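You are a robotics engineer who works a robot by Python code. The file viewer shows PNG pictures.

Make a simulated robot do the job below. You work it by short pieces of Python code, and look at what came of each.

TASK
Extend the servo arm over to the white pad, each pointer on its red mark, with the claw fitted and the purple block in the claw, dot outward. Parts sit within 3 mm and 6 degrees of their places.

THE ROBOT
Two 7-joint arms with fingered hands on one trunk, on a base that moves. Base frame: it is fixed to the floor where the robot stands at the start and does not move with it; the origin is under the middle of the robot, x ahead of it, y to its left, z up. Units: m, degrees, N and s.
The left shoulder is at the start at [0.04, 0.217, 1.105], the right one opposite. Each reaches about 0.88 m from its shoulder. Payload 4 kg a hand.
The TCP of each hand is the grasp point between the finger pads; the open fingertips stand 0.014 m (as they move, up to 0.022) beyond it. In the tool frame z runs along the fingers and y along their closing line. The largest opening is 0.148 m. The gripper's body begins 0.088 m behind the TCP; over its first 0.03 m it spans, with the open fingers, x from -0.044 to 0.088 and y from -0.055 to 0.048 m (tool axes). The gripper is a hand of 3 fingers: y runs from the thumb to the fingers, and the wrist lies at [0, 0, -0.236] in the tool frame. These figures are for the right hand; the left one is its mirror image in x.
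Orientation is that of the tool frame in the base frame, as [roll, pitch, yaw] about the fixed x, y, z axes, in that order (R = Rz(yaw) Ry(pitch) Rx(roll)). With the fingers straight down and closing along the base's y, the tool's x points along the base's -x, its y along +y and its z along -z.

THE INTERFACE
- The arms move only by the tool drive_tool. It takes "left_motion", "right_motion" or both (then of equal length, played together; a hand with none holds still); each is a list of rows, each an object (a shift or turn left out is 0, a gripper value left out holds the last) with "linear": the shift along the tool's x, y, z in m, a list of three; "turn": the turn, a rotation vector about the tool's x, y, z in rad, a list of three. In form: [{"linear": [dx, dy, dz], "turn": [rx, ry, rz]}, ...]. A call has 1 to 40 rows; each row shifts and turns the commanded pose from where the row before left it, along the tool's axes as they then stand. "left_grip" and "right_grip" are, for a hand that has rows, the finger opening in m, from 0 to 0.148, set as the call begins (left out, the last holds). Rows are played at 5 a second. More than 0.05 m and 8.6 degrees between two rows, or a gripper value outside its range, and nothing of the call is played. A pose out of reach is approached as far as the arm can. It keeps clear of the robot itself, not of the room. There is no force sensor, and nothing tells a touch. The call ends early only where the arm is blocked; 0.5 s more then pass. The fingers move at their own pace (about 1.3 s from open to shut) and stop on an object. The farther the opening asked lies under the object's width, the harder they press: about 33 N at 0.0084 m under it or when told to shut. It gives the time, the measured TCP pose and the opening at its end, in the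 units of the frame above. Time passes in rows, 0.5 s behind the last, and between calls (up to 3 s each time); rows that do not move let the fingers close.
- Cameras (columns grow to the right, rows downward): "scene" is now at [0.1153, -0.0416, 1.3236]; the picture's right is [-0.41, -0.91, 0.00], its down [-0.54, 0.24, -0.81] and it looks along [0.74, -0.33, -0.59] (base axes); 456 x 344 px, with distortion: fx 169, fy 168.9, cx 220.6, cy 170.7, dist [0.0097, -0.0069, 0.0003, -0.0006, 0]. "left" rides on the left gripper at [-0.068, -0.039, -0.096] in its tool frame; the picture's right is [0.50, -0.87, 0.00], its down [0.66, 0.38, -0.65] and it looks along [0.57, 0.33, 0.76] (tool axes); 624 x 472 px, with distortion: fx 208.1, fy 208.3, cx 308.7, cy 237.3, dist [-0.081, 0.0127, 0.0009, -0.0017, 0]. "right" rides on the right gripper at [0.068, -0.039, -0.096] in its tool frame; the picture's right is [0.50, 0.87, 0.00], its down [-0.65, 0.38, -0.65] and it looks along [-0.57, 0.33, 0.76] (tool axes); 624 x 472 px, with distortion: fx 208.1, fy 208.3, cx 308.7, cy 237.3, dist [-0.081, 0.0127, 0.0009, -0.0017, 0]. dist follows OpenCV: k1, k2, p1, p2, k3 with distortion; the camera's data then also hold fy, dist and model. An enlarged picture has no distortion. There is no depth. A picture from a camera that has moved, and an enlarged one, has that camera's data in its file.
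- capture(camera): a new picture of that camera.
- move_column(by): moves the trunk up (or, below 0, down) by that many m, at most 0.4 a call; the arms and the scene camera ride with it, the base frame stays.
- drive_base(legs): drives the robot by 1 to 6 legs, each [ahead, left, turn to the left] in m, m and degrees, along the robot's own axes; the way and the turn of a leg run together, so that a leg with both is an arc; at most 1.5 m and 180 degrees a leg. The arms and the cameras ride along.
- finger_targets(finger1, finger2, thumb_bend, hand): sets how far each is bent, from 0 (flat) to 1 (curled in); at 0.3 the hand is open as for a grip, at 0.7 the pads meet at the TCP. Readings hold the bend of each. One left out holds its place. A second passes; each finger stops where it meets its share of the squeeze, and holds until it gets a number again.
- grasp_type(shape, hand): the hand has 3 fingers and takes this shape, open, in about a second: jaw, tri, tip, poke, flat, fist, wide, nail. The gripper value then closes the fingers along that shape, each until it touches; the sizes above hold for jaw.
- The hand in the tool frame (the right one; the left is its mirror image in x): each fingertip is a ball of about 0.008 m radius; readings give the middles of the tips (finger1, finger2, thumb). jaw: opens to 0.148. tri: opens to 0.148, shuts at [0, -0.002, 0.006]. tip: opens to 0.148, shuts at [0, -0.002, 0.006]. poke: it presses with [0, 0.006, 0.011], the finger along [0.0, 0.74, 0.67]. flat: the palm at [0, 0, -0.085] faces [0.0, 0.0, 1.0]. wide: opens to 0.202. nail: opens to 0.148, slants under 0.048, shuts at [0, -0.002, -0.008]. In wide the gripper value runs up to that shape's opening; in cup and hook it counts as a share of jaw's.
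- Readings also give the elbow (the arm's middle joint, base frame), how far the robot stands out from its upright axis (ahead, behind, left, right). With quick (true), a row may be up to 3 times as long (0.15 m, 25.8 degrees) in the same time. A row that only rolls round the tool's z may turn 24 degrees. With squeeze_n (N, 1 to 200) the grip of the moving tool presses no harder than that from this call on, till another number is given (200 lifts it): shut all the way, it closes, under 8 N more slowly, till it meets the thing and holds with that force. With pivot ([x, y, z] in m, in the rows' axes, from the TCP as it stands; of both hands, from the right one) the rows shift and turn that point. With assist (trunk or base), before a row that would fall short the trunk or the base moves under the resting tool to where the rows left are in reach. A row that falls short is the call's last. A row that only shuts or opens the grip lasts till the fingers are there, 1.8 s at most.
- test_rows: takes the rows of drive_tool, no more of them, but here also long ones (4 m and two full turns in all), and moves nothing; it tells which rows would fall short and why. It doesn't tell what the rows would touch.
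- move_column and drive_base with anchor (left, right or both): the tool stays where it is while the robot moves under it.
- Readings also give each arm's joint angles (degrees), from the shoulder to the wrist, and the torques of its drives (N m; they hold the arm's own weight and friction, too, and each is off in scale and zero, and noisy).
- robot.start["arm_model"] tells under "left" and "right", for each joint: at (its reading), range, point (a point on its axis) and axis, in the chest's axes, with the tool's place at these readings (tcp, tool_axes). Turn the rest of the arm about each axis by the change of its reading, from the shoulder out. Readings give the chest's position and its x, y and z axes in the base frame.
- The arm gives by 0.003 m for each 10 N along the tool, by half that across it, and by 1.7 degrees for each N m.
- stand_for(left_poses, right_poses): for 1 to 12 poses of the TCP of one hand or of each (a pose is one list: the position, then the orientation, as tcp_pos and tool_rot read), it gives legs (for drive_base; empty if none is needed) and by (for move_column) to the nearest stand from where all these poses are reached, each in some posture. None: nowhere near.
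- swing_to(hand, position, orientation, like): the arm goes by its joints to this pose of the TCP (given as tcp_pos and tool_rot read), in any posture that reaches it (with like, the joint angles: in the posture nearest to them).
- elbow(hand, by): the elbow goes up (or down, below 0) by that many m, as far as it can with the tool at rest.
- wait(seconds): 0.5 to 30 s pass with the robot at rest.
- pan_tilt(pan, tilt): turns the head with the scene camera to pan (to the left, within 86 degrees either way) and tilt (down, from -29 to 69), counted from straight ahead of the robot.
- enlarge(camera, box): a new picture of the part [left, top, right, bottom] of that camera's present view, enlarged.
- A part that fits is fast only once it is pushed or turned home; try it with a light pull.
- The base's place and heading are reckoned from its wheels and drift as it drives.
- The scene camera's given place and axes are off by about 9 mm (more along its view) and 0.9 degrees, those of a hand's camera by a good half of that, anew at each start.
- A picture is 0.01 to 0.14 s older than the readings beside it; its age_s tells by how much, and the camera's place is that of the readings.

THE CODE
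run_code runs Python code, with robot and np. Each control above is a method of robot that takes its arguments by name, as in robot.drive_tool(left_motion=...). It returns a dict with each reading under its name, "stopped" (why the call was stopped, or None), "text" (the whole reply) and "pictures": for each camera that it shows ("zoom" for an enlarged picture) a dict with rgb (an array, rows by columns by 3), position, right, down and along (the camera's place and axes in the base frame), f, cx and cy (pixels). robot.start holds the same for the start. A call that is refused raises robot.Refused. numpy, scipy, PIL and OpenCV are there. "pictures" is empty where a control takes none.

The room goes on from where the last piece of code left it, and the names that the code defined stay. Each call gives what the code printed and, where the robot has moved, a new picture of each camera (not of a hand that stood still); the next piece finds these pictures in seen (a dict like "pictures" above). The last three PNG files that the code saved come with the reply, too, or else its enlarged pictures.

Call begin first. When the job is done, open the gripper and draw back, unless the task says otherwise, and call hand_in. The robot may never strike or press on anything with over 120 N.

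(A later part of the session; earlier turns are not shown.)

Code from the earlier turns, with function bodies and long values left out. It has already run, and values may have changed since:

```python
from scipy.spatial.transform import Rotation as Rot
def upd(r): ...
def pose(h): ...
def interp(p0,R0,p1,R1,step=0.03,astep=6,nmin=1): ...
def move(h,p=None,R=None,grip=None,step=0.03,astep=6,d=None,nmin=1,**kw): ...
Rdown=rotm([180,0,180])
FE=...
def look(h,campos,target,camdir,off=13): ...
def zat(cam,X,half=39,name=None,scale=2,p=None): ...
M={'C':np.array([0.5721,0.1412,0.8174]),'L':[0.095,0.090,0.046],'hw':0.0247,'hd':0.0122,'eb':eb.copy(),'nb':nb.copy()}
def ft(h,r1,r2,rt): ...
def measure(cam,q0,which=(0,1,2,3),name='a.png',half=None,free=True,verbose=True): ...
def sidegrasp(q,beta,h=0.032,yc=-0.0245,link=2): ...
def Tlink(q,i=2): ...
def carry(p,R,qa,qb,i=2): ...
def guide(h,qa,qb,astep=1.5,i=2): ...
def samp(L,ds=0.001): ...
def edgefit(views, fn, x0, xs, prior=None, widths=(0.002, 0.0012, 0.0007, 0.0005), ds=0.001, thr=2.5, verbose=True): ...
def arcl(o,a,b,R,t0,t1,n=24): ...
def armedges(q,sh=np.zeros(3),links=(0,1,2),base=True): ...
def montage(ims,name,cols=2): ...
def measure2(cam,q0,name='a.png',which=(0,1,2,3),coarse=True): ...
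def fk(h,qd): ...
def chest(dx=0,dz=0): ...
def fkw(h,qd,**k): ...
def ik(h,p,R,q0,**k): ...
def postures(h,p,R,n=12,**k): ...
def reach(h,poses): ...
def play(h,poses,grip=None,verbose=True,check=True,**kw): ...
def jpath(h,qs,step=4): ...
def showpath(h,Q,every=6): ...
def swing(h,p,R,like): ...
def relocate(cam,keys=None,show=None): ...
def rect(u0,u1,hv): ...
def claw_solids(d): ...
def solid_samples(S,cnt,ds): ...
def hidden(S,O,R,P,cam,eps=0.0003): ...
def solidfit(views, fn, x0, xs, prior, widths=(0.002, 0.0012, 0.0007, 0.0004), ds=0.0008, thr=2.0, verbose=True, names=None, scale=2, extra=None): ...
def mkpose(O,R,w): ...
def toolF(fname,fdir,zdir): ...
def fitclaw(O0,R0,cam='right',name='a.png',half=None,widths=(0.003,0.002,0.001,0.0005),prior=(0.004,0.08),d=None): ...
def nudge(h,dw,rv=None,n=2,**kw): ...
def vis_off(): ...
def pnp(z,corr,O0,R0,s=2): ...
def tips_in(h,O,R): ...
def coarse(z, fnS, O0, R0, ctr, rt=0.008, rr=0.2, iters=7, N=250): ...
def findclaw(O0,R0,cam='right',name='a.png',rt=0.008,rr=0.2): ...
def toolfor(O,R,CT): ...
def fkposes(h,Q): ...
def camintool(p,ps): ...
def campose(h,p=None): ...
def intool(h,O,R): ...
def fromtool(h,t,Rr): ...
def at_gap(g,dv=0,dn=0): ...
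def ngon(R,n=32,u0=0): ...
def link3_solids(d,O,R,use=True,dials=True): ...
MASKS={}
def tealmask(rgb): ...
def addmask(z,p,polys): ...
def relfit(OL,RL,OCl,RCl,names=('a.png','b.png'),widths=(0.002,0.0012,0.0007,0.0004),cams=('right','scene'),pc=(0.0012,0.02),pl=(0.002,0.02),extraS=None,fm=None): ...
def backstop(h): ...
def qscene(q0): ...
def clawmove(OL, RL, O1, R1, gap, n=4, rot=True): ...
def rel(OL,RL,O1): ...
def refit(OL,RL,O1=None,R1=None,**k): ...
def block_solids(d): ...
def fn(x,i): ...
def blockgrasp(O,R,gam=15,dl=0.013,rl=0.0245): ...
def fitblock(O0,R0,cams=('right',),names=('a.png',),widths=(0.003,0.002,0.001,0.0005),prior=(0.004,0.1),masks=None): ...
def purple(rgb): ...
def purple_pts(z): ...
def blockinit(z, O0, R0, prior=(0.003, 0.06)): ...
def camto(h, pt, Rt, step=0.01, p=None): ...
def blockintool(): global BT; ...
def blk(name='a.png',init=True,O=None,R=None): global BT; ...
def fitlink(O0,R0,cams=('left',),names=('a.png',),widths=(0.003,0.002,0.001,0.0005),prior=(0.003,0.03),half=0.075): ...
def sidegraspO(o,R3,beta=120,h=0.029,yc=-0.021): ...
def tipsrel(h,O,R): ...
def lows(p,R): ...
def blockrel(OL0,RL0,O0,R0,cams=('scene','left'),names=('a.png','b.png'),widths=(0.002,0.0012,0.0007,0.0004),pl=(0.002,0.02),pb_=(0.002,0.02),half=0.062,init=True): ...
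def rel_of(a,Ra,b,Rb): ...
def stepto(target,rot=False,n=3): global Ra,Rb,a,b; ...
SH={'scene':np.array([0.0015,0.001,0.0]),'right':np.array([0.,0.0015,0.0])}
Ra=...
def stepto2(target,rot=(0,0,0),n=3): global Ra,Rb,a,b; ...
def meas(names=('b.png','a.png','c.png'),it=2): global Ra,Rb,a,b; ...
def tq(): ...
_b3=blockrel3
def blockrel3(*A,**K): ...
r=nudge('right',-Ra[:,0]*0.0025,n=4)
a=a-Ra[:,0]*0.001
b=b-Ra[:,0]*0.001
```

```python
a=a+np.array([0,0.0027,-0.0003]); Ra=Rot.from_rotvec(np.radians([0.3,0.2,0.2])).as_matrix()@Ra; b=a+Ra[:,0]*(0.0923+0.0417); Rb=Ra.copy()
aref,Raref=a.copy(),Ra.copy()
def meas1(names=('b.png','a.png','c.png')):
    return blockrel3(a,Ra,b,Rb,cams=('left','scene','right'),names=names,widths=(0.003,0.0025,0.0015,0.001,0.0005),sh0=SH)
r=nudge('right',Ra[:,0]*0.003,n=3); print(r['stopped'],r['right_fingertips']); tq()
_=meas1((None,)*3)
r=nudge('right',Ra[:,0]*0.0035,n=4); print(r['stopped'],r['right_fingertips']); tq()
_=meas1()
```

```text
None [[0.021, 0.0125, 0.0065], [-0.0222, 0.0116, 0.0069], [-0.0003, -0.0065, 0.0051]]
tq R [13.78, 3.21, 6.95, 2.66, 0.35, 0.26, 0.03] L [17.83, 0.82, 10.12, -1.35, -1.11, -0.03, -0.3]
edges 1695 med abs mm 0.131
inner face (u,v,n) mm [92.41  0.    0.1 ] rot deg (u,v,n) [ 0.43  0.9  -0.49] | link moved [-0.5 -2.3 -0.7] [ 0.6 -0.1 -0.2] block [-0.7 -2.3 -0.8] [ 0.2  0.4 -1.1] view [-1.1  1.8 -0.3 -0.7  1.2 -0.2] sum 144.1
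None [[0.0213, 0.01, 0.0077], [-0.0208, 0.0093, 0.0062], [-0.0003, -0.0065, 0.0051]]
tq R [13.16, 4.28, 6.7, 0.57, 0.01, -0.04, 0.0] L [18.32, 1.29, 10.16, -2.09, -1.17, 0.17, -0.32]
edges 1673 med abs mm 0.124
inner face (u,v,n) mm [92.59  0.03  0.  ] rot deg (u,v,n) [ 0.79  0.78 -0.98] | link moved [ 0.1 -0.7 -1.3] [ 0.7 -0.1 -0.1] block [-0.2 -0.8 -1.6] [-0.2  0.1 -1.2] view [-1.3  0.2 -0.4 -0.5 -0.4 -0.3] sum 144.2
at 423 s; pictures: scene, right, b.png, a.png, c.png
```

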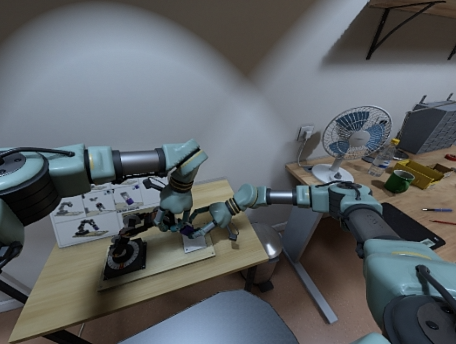

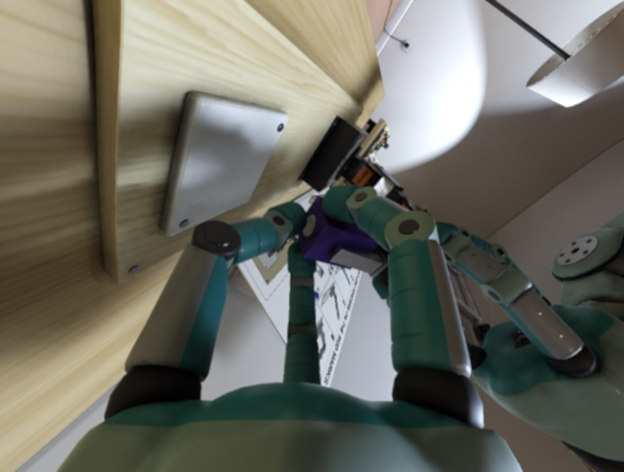

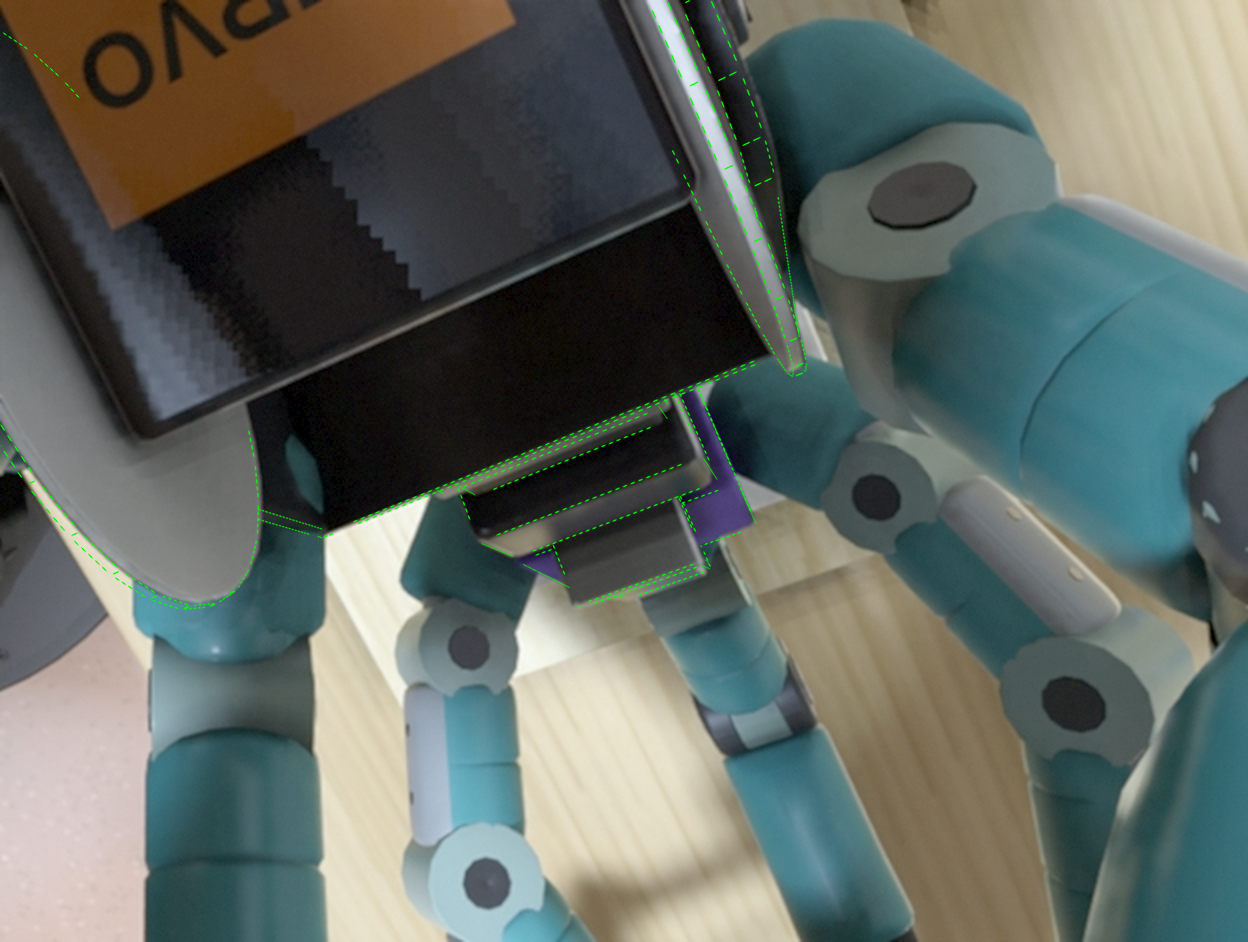

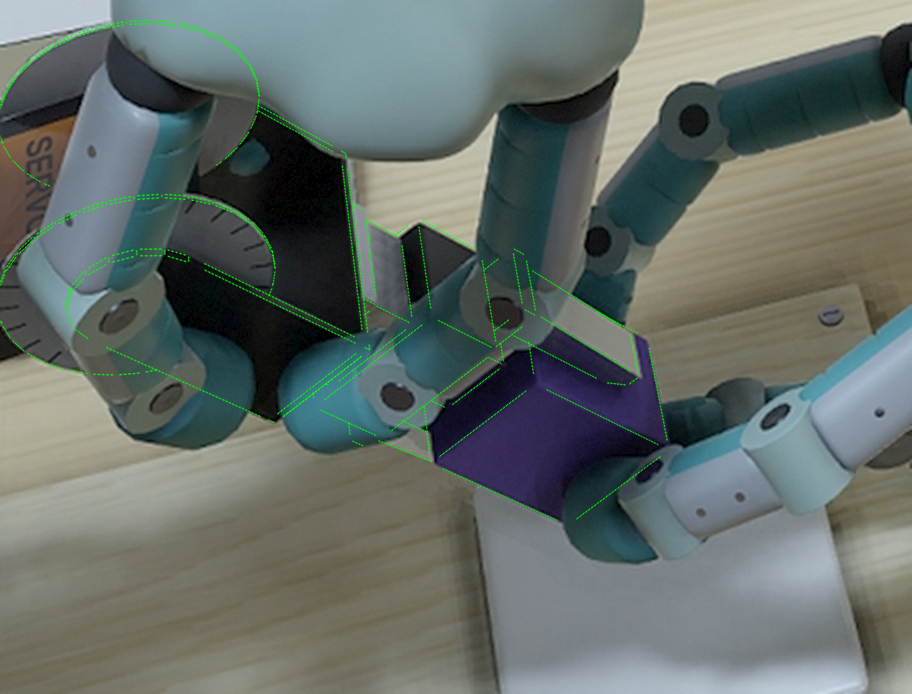

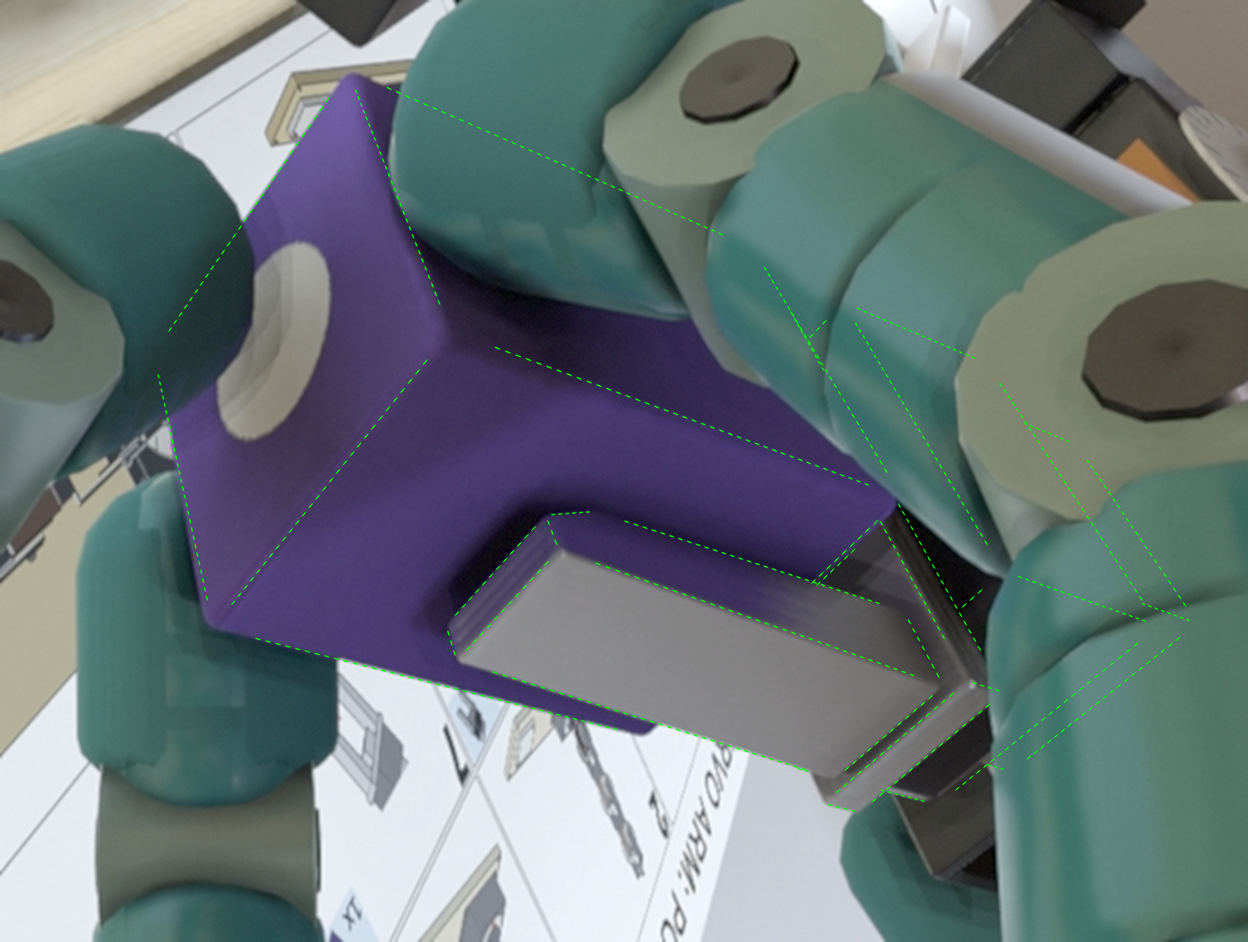

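```python
ft('right',0.036,0.036,0.010)
r=upd(robot.wait(seconds=2))
_=meas1((None,None,'c.png'))
ft('right',0.038,0.038,0.018)
p0,R0=pose('right'); print(lows(p0,R0))
r=move('right',p0+M['eb']*0.05+[0,0,0.012],step=0.01); print(r['right_joint angles'])
z=zat('right',b-Rb[:,0]*0.025,70,name='a.png')
```

```text
right [0.54, 0.54, 0.68] [[0.0335, 0.0186, 0.0071], [-0.033, 0.0198, 0.0062], [0.0004, -0.0117, 0.0055]]
edges 1753 med abs mm 0.131
inner face (u,v,n) mm [92.44 -0.    0.04] rot deg (u,v,n) [-0.09  0.7  -0.75] | link moved [ 0.1 -1.1 -2.2] [ 0.7  0.  -0. ] block [-0.2 -1.2 -2.3] [-0.   0.7 -0.4] view [-1.5  0.4  0.5 -0.6  0.5  1.2] sum 144.1
right [0.53, 0.53, 0.65] [[0.0333, 0.0191, 0.007], [-0.0343, 0.0192, 0.0065], [0.0002, -0.0191, 0.006]]
{'tip': (0.7785, 0.232), 'dip': (0.7714, 0.256), 'pip': (0.7664, 0.292), 'body': (0.7856, 0.338), 'cam': (0.7759, 0.351)}
right t 428.5 stopped None pos [0.5429, -0.1432, 0.8094] rot [115.6, 0.2, 175.3] w 0.0363
[63.4, 55.7, -86.1, 94.1, -49.3, 49.1, 79.4]
at 428 s; pictures: scene, right, c.png, a.png
```

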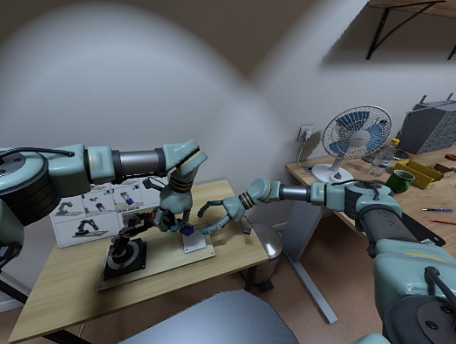

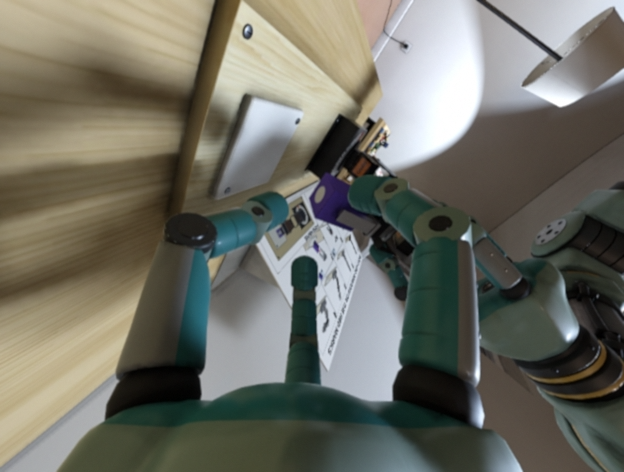

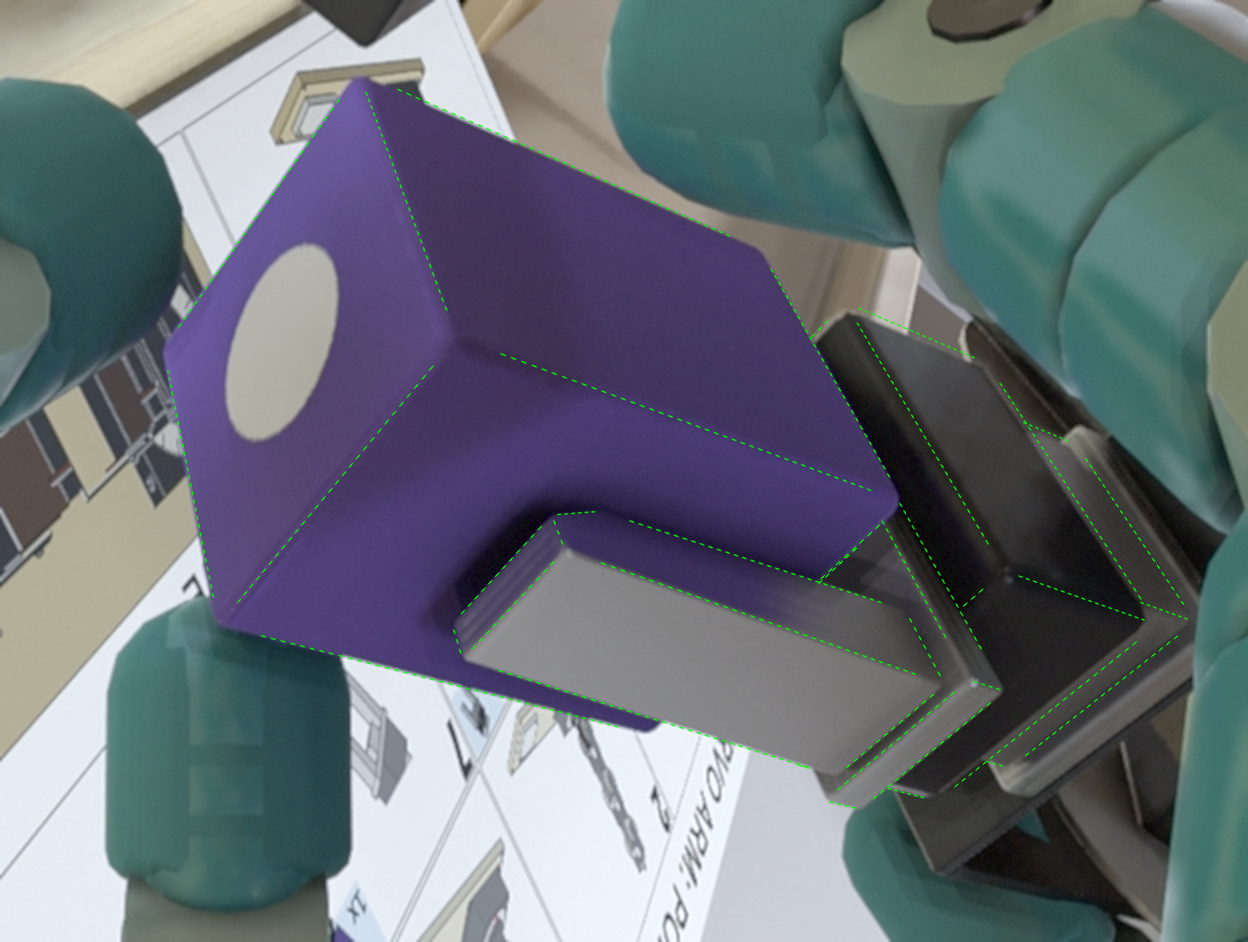

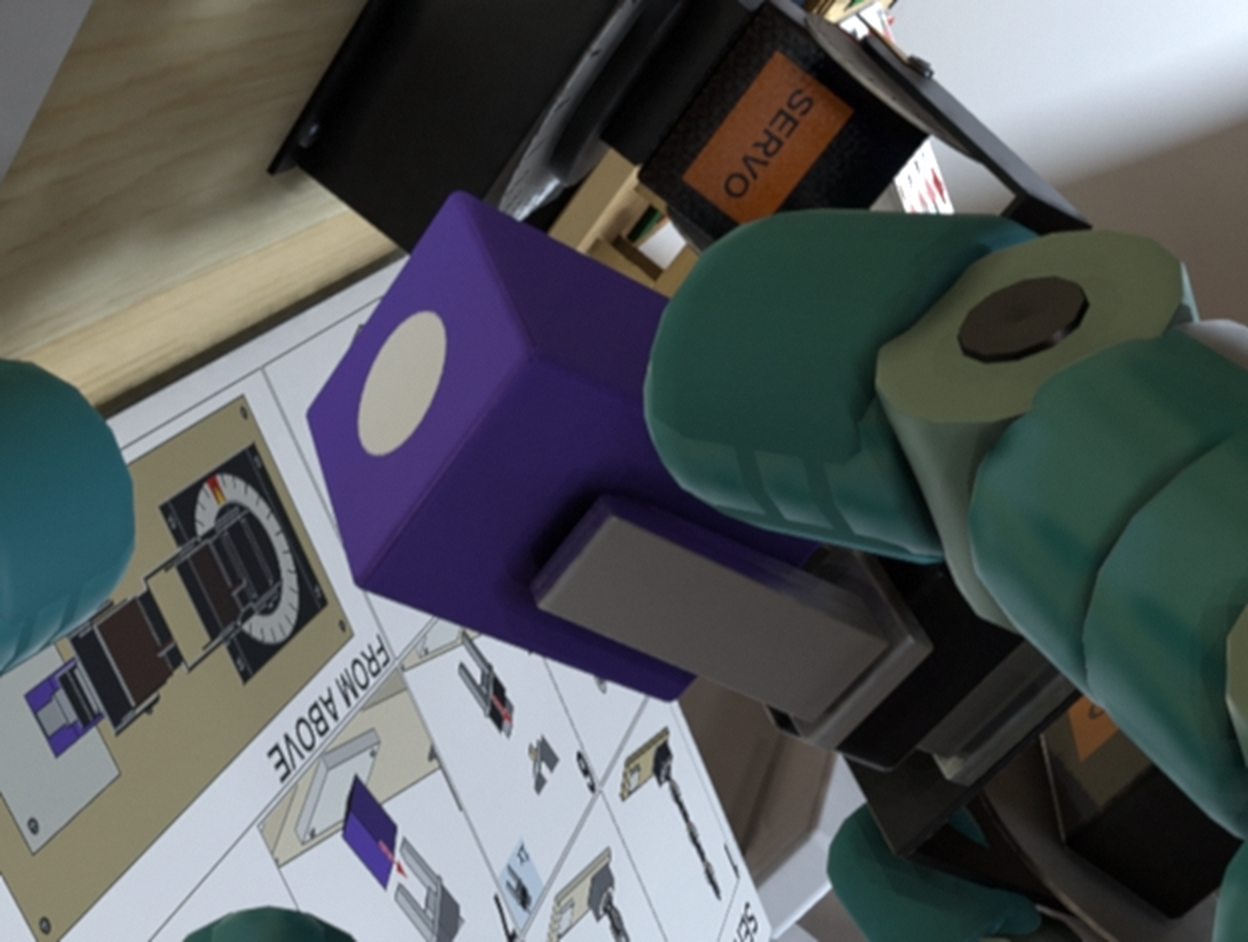

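```python
r=move('right',d=[-0.01,-0.09,0.05],step=0.02); print(r['right_joint angles'])
MASKS.clear()
qn,_=measure2('scene',[-0.7,35.4,47.3,61],'c.png',coarse=False,which=(0,1,2))
OL,RL=fitlink(a+[0,-0.001,-0.002],Ra,cams=('left',),names=(None,),widths=(0.003,0.002,0.001,0.0005),prior=(0.003,0.01))
OL,RL=fitlink(OL,RL,cams=('left',),names=('b.png',),widths=(0.002,0.001,0.0005),prior=(0.003,0.01))
print(OL,np.degrees(np.arccos(RL[2,0])),Tlink([qn[0],qn[1]+0.6,qn[2],61])[0])
```

```text
right t 430.1 stopped None pos [0.5301, -0.2336, 0.8598] rot [115.6, 0.4, 175.2] w 0.0363
[66.8, 66.1, -83.6, 92.5, -49.1, 64.4, 71.8]
edges 472 of 614 med abs mm 0.122
scene q [-0.2 36.6 44.  61. ] shift [-0.2 -0.6  1.9] [0, 1, 2]
edges 679 med abs mm 0.12
link shift mm [ 0.35 -0.6  -0.16] rot [ 0.62 -0.16 -0.16] []
edges 693 med abs mm 0.12
link shift mm [-0.01 -0.05 -0.14] rot [-0.09  0.01 -0.02] []
[ 0.5573 -0.0071  0.906 ] 143.9789011122582 [ 0.5551 -0.0059  0.9069]
at 430 s; pictures: scene, right, c.png, b.png
```

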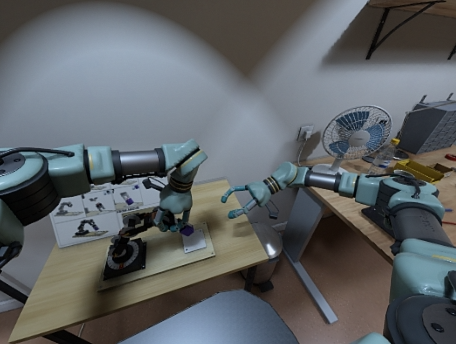

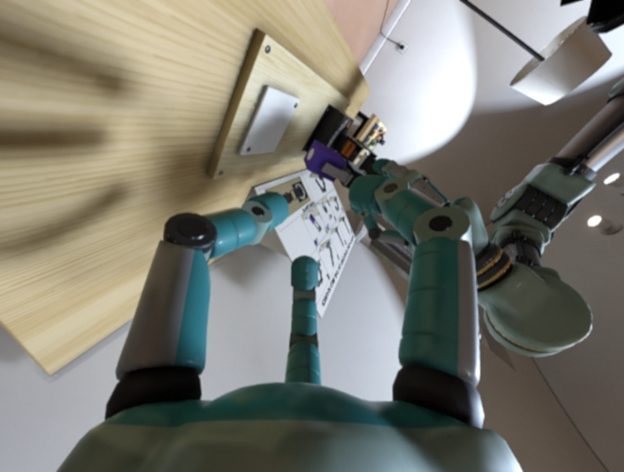

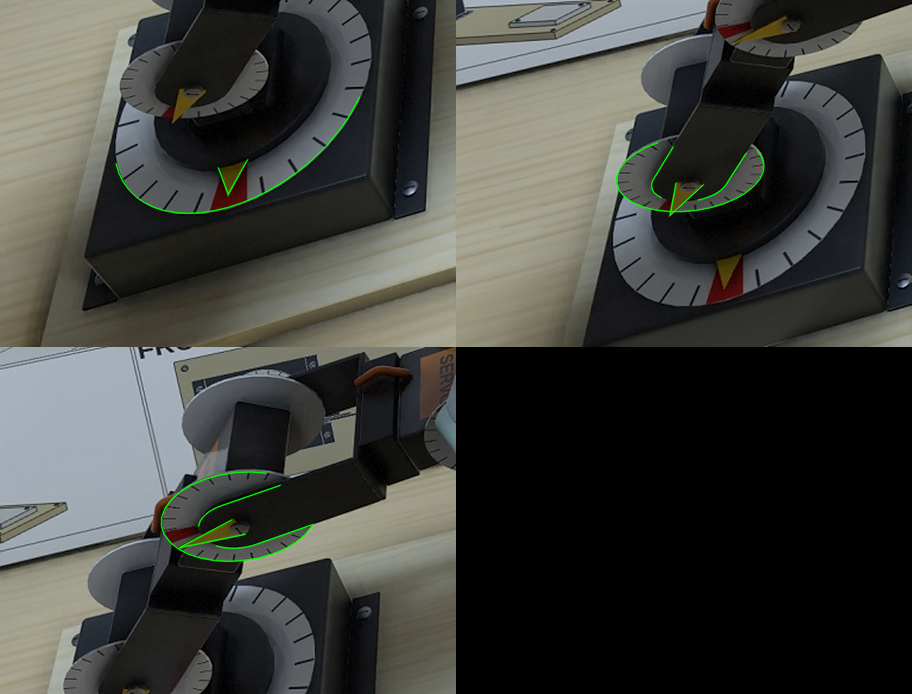

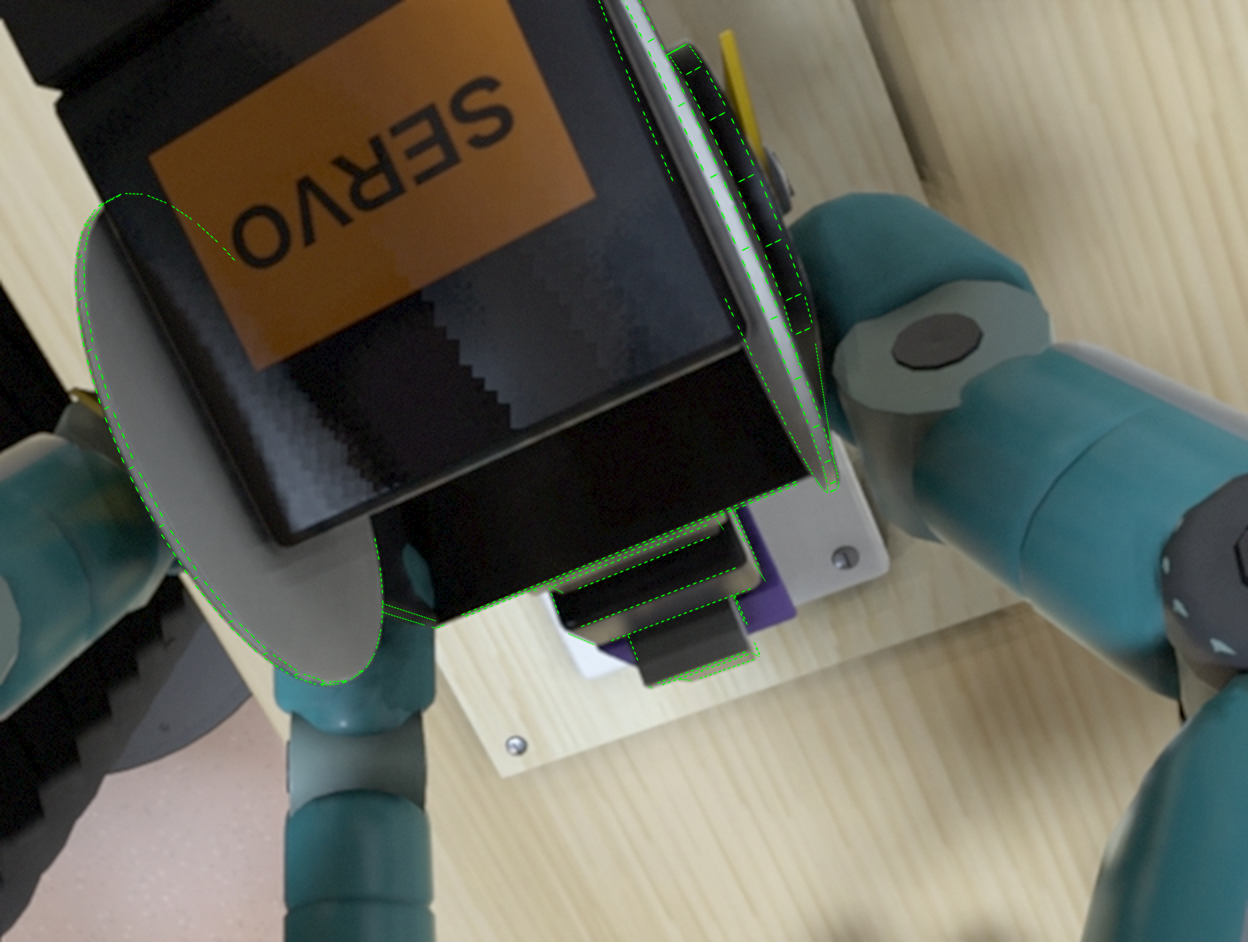

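```python
qc=np.array([-0.3,37.1,44.0,63.0])
guide('left',qc,np.array([-0.3,39,51,63.]),astep=1.0)
qn,_=measure2('scene',[-0.3,38.5,51,63],'c.png',coarse=False,which=(0,1,2))
o,R3=Tlink([-0.3,39,51,63]); OL,RL=fitlink(o+[0.002,-0.001,-0.001],R3,cams=('left',),names=(None,),widths=(0.003,0.002,0.001,0.0005),prior=(0.003,0.01))
OL,RL=fitlink(OL,RL,cams=('left',),names=('b.png',),widths=(0.002,0.001,0.0005),prior=(0.003,0.01))
print(OL,np.degrees(np.arccos(RL[2,0])),Tlink([qn[0],qn[1]+0.6,qn[2],61])[0])
```

```text
left t 432.4 None err [0.8 0.1 0.5] [-0.3 -0.4  0.4] [[-0.0106, 0.008, 0.0056], [0.0111, 0.0077, 0.0068], [0.0002, -0.0526, 0.0062]]
edges 465 of 614 med abs mm 0.104
scene q [ 0.1 38.2 50.4 63. ] shift [ 0.1 -0.5  1.5] [0, 1, 2]
edges 606 med abs mm 0.159
link shift mm [0.81 0.65 2.07] rot [-0.71 -0.37  0.74] []
edges 601 med abs mm 0.147
link shift mm [-0.01 -0.03 -0.18] rot [-0.1   0.04  0.07] []
[ 0.5565 -0.009   0.8918] 152.23046612045675 [ 0.5554 -0.0092  0.8926]
at 432 s; pictures: scene, left, c.png, b.png
```

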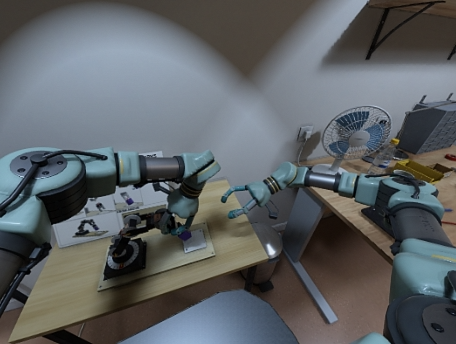

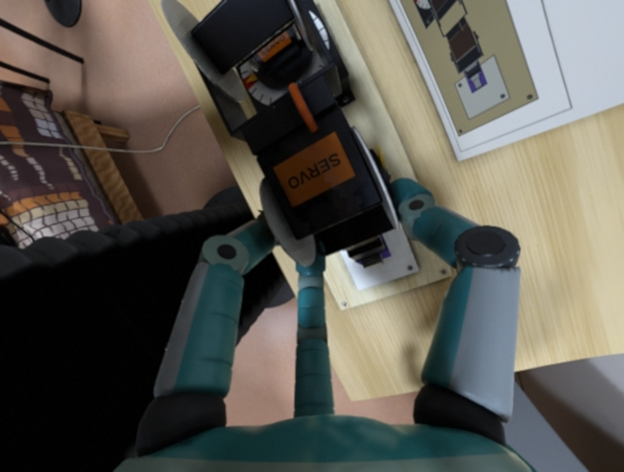

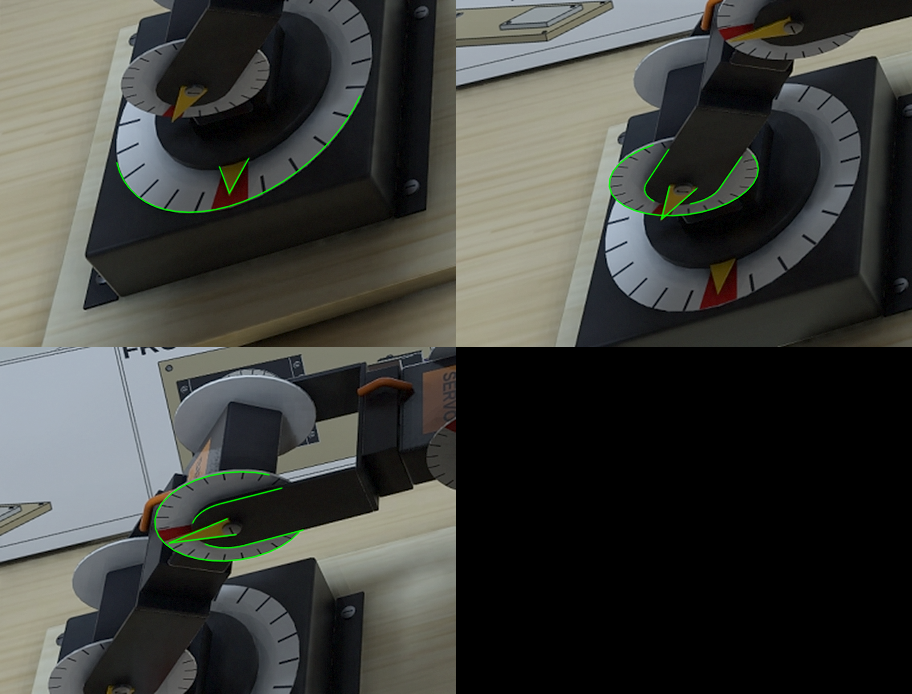

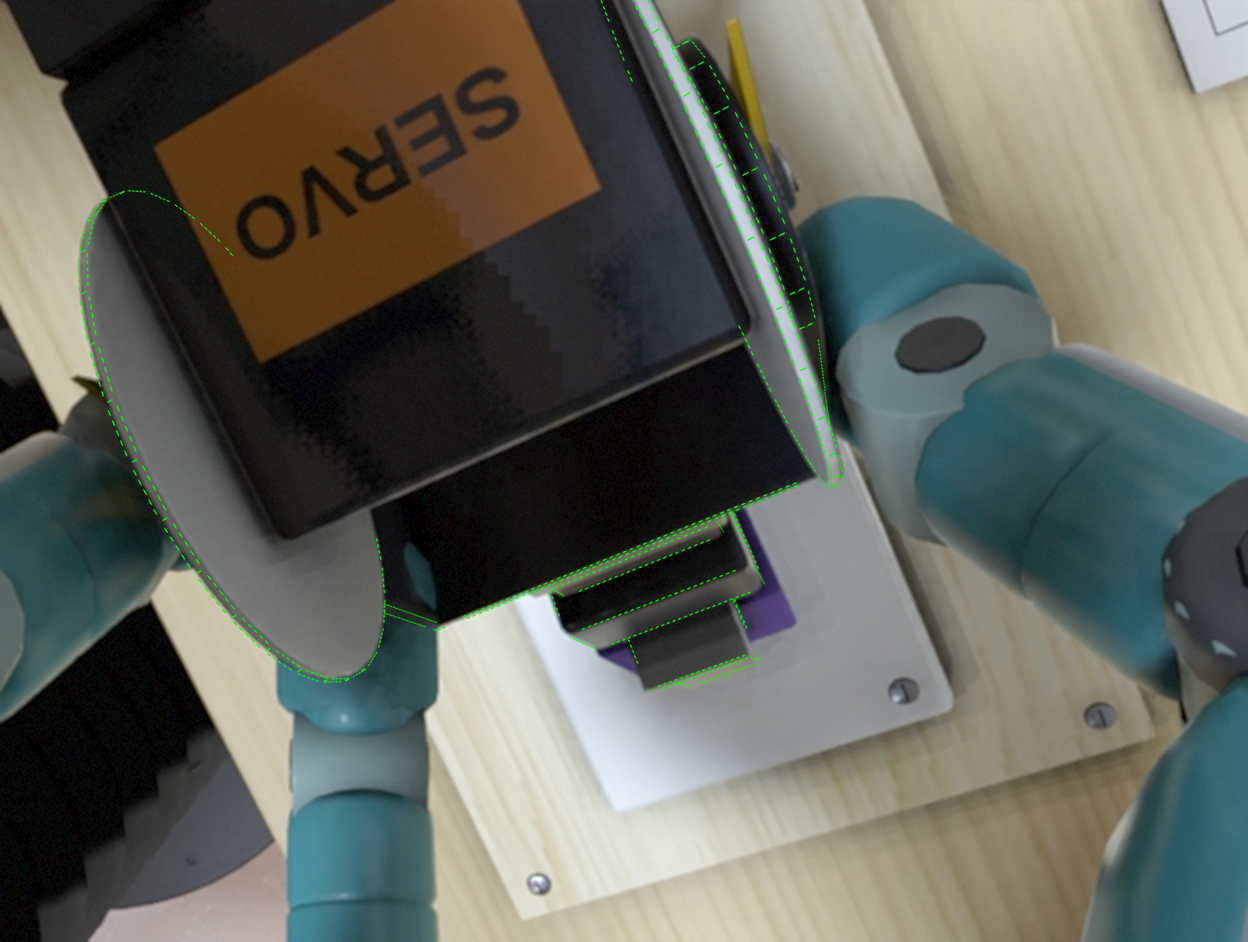

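```python
ft('left',0.024,0.024,0.058)
ft('left',0.035,0.035,0.072)
p0,R0=pose('left')
r=move('left',p0-R0[:,2]*0.05,step=0.012); print(r['left_joint angles'])
r=move('left',d=[0,0.01,0.08],step=0.02); print(r['left_joint angles'])
r=move('left',[0.50,0.20,1.10],Rdown if isinstance(Rdown,np.ndarray) else None,step=0.025,astep=5); print(r['left_joint angles'])
MASKS.clear()
qn,_=measure2('scene',[0,38.5,50.6,63],'c.png',coarse=False)
```

```text
left [0.61, 0.61, 0.44] [[-0.0211, 0.0127, 0.0056], [0.022, 0.0124, 0.0058], [-0.0002, -0.0577, 0.0062]]
left [0.55, 0.55, 0.37] [[-0.0312, 0.0178, 0.0059], [0.0312, 0.0181, 0.0058], [-0.0001, -0.0738, 0.0061]]
left t 435.9 stopped None pos [0.5262, -0.048, 0.9139] rot [-179.6, 28.8, -96.0] w 0.082
[105.2, -13.7, -108.3, 71.0, -122.9, 128.5, 27.5]
left t 437.3 stopped None pos [0.5287, -0.0384, 0.9931] rot [-179.6, 28.8, -96.0] w 0.082
[115.1, -12.2, -107.9, 70.3, -118.0, 132.8, 19.9]
left t 441.4 stopped None pos [0.501, 0.2015, 1.1015] rot [179.7, -0.4, -179.9] w 0.082
[128.3, 38.6, -102.5, 98.7, -100.6, 121.2, -72.8]
edges 659 of 848 med abs mm 0.169
scene q [ 0.1 37.9 50.6 63.7] shift [-0.  -0.5  1.5] [0, 1, 2, 3]
at 441 s; pictures: scene, left, c.png
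```

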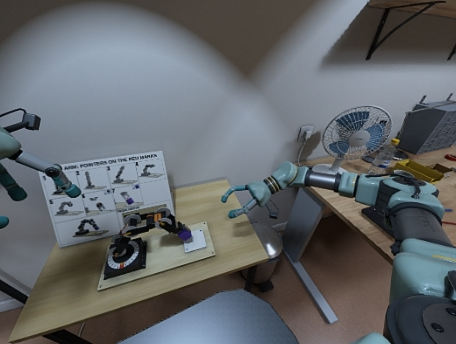

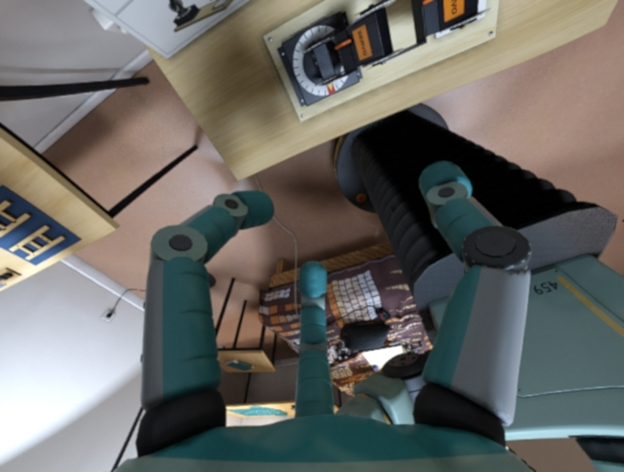

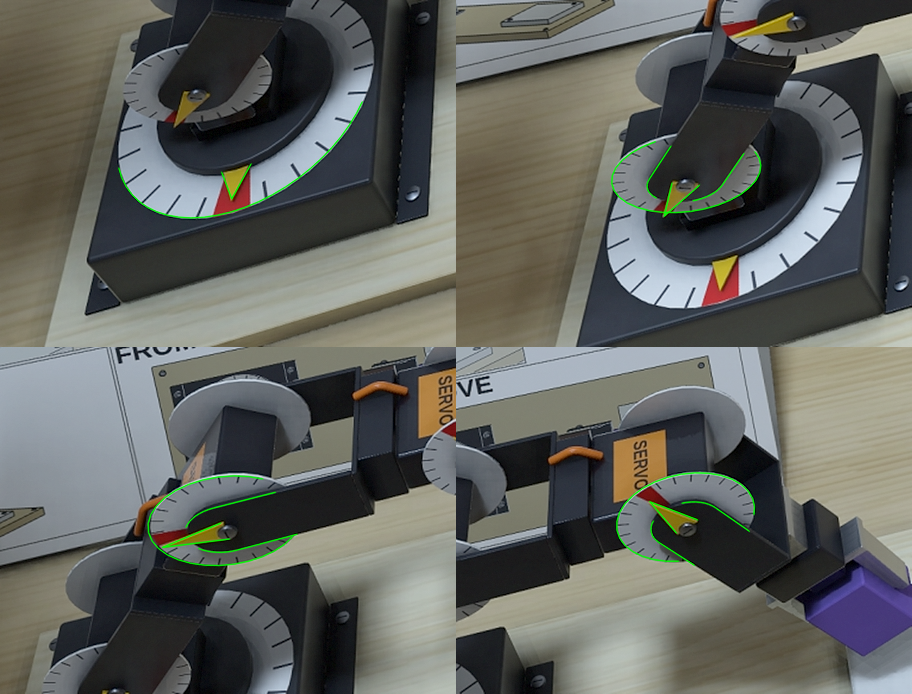

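```python
r=move('right',d=[0,-0.02,0.08],step=0.02)
r=upd(robot.drive_base(legs=[[-0.15,0,0]])); print(r['stopped'],r['robot x, y, heading'],r['right_tcp_pos'],r['right_joint angles'])
d1=relocate('scene')
q=np.array(r['right_joint angles'])
for cd in ([0,0,1],[0,1,0],[0,0,-1],[0,1,-1],[0,1,1]):
    pv,Rv=look('right',np.array([0.33,0.03,0.87]),np.array([0.54,0.07,0.86]),cd,off=5)
    P=interp(*pose('right'),pv,Rv,0.03,6); qq=q.copy(); mm=99
    for p_,R_ in P:
        qq,e,m=ik('right',p_,R_,qq); mm=min(mm,m)
    try: reach('right',P); s='ok'
    except Exception as ex: s=str(ex)[:100]
    print(cd,np.round(pv,3),len(P),np.round(qq),round(e,1),round(mm),'wrist',np.round(fkw('right',qq)[2][5],2),s)
```

```text
right t 443.0 stopped None pos [0.5322, -0.2502, 0.94] rot [115.6, 0.4, 175.3] w 0.0363
None [-0.0971, -0.0015, 0.5] [0.3826, -0.246, 0.9403] [77.1, 69.5, -83.4, 94.1, -51.3, 71.9, 78.0]
scene {'bNR': array([-1.2,  0.8]), 'bFR': array([-1.4,  0.2]), 'pFR': array([-1.2,  0.4]), 'pNL': array([-0.8,  0.9]), 'bNL': array([-0.6,  0.8])}
[0, 0, 1] [0.427 0.049 0.796] 25 [ -7. -23. -17. 100. -36.  -8. 135.] 0.0 0 wrist [0.2  0.   0.79] ok
[0, 1, 0] [ 0.444 -0.019  0.864] 15 [ 31.  25. -66. 120. -17. -73. 120.] 0.0 18 wrist [ 0.22 -0.08  0.88] ok
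[0, 0, -1] [0.434 0.05  0.935] 14 [   0.  -23.  -14.  117. -164.   33.   69.] 22.7 0 wrist [ 0.22 -0.05  0.89] ok
[0, 1, -1] [0.442 0.001 0.914] 12 [   0.  -23.   -6.  121. -164.   43.  110.] 14.6 0 wrist [ 0.23 -0.09  0.89] ok
[0, 1, 1] [0.437 0.001 0.815] 19 [ -3. -10. -21. 109. -15. -22.  90.] 0.0 13 wrist [ 0.21 -0.06  0.81] ok
at 445 s; pictures: scene, right, left, 1314_zoom.png, 1315_zoom.png, 1316_zoom.png
```

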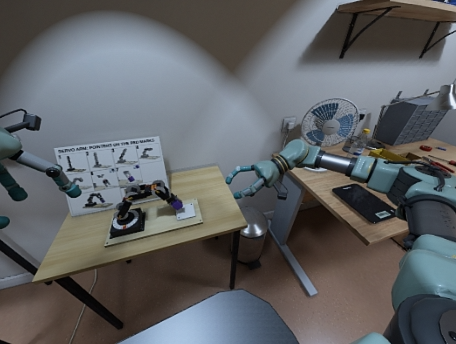

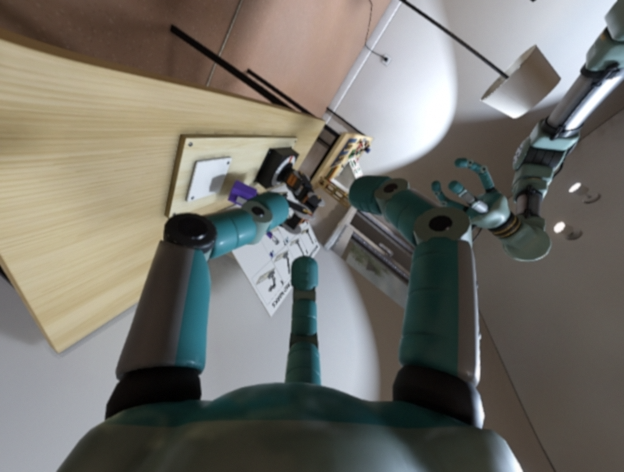

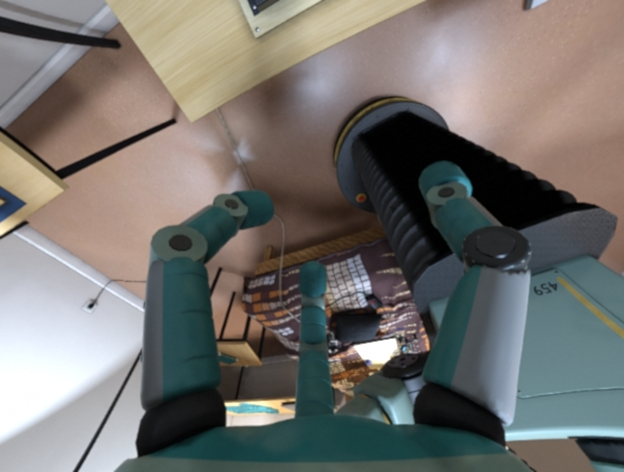

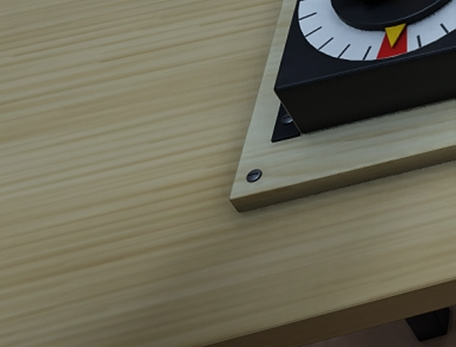

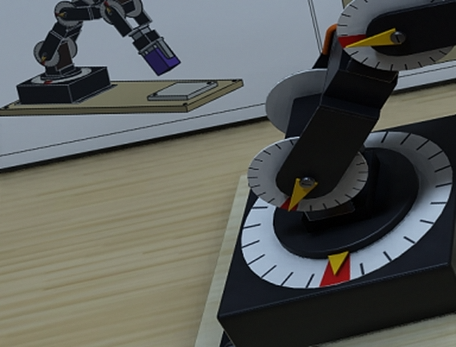

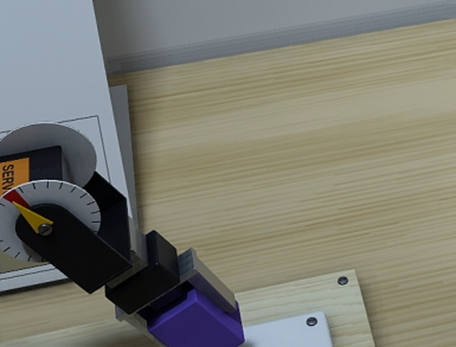

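```python
off=np.array([-0.001,0.0007,0]); M['C']=M['C']+off
for k in FE: FE[k]=FE[k]+off
pv,Rv=look('right',np.array([0.31,0.03,0.87]),np.array([0.54,0.07,0.86]),[0,1,0],off=5)
r=move('right',pv,Rv,step=0.02,astep=4); print(r['right_joint angles'],r['right_elbow'])
MASKS.clear()
qn,_=measure2('right',[0,38.7,50.6,63.3],'c.png',coarse=False)
z=zat('right',np.array([0.54,0.045,0.83]),165,name='a.png')
```

```text
right t 450.6 stopped None pos [0.4218, -0.0214, 0.8656] rot [92.8, -30.6, 103.5] w 0.036
[28.2, 24.6, -65.9, 124.3, -18.2, -77.3, 119.8] [0.1164, -0.3442, 0.8087]
edges 428 of 848 med abs mm 0.053
right q [ 0.2 38.5 50.8 63.1] shift [-0.1 -0.5 -0.2] [0, 1, 2, 3]
at 451 s; pictures: scene, right, c.png, a.png
```

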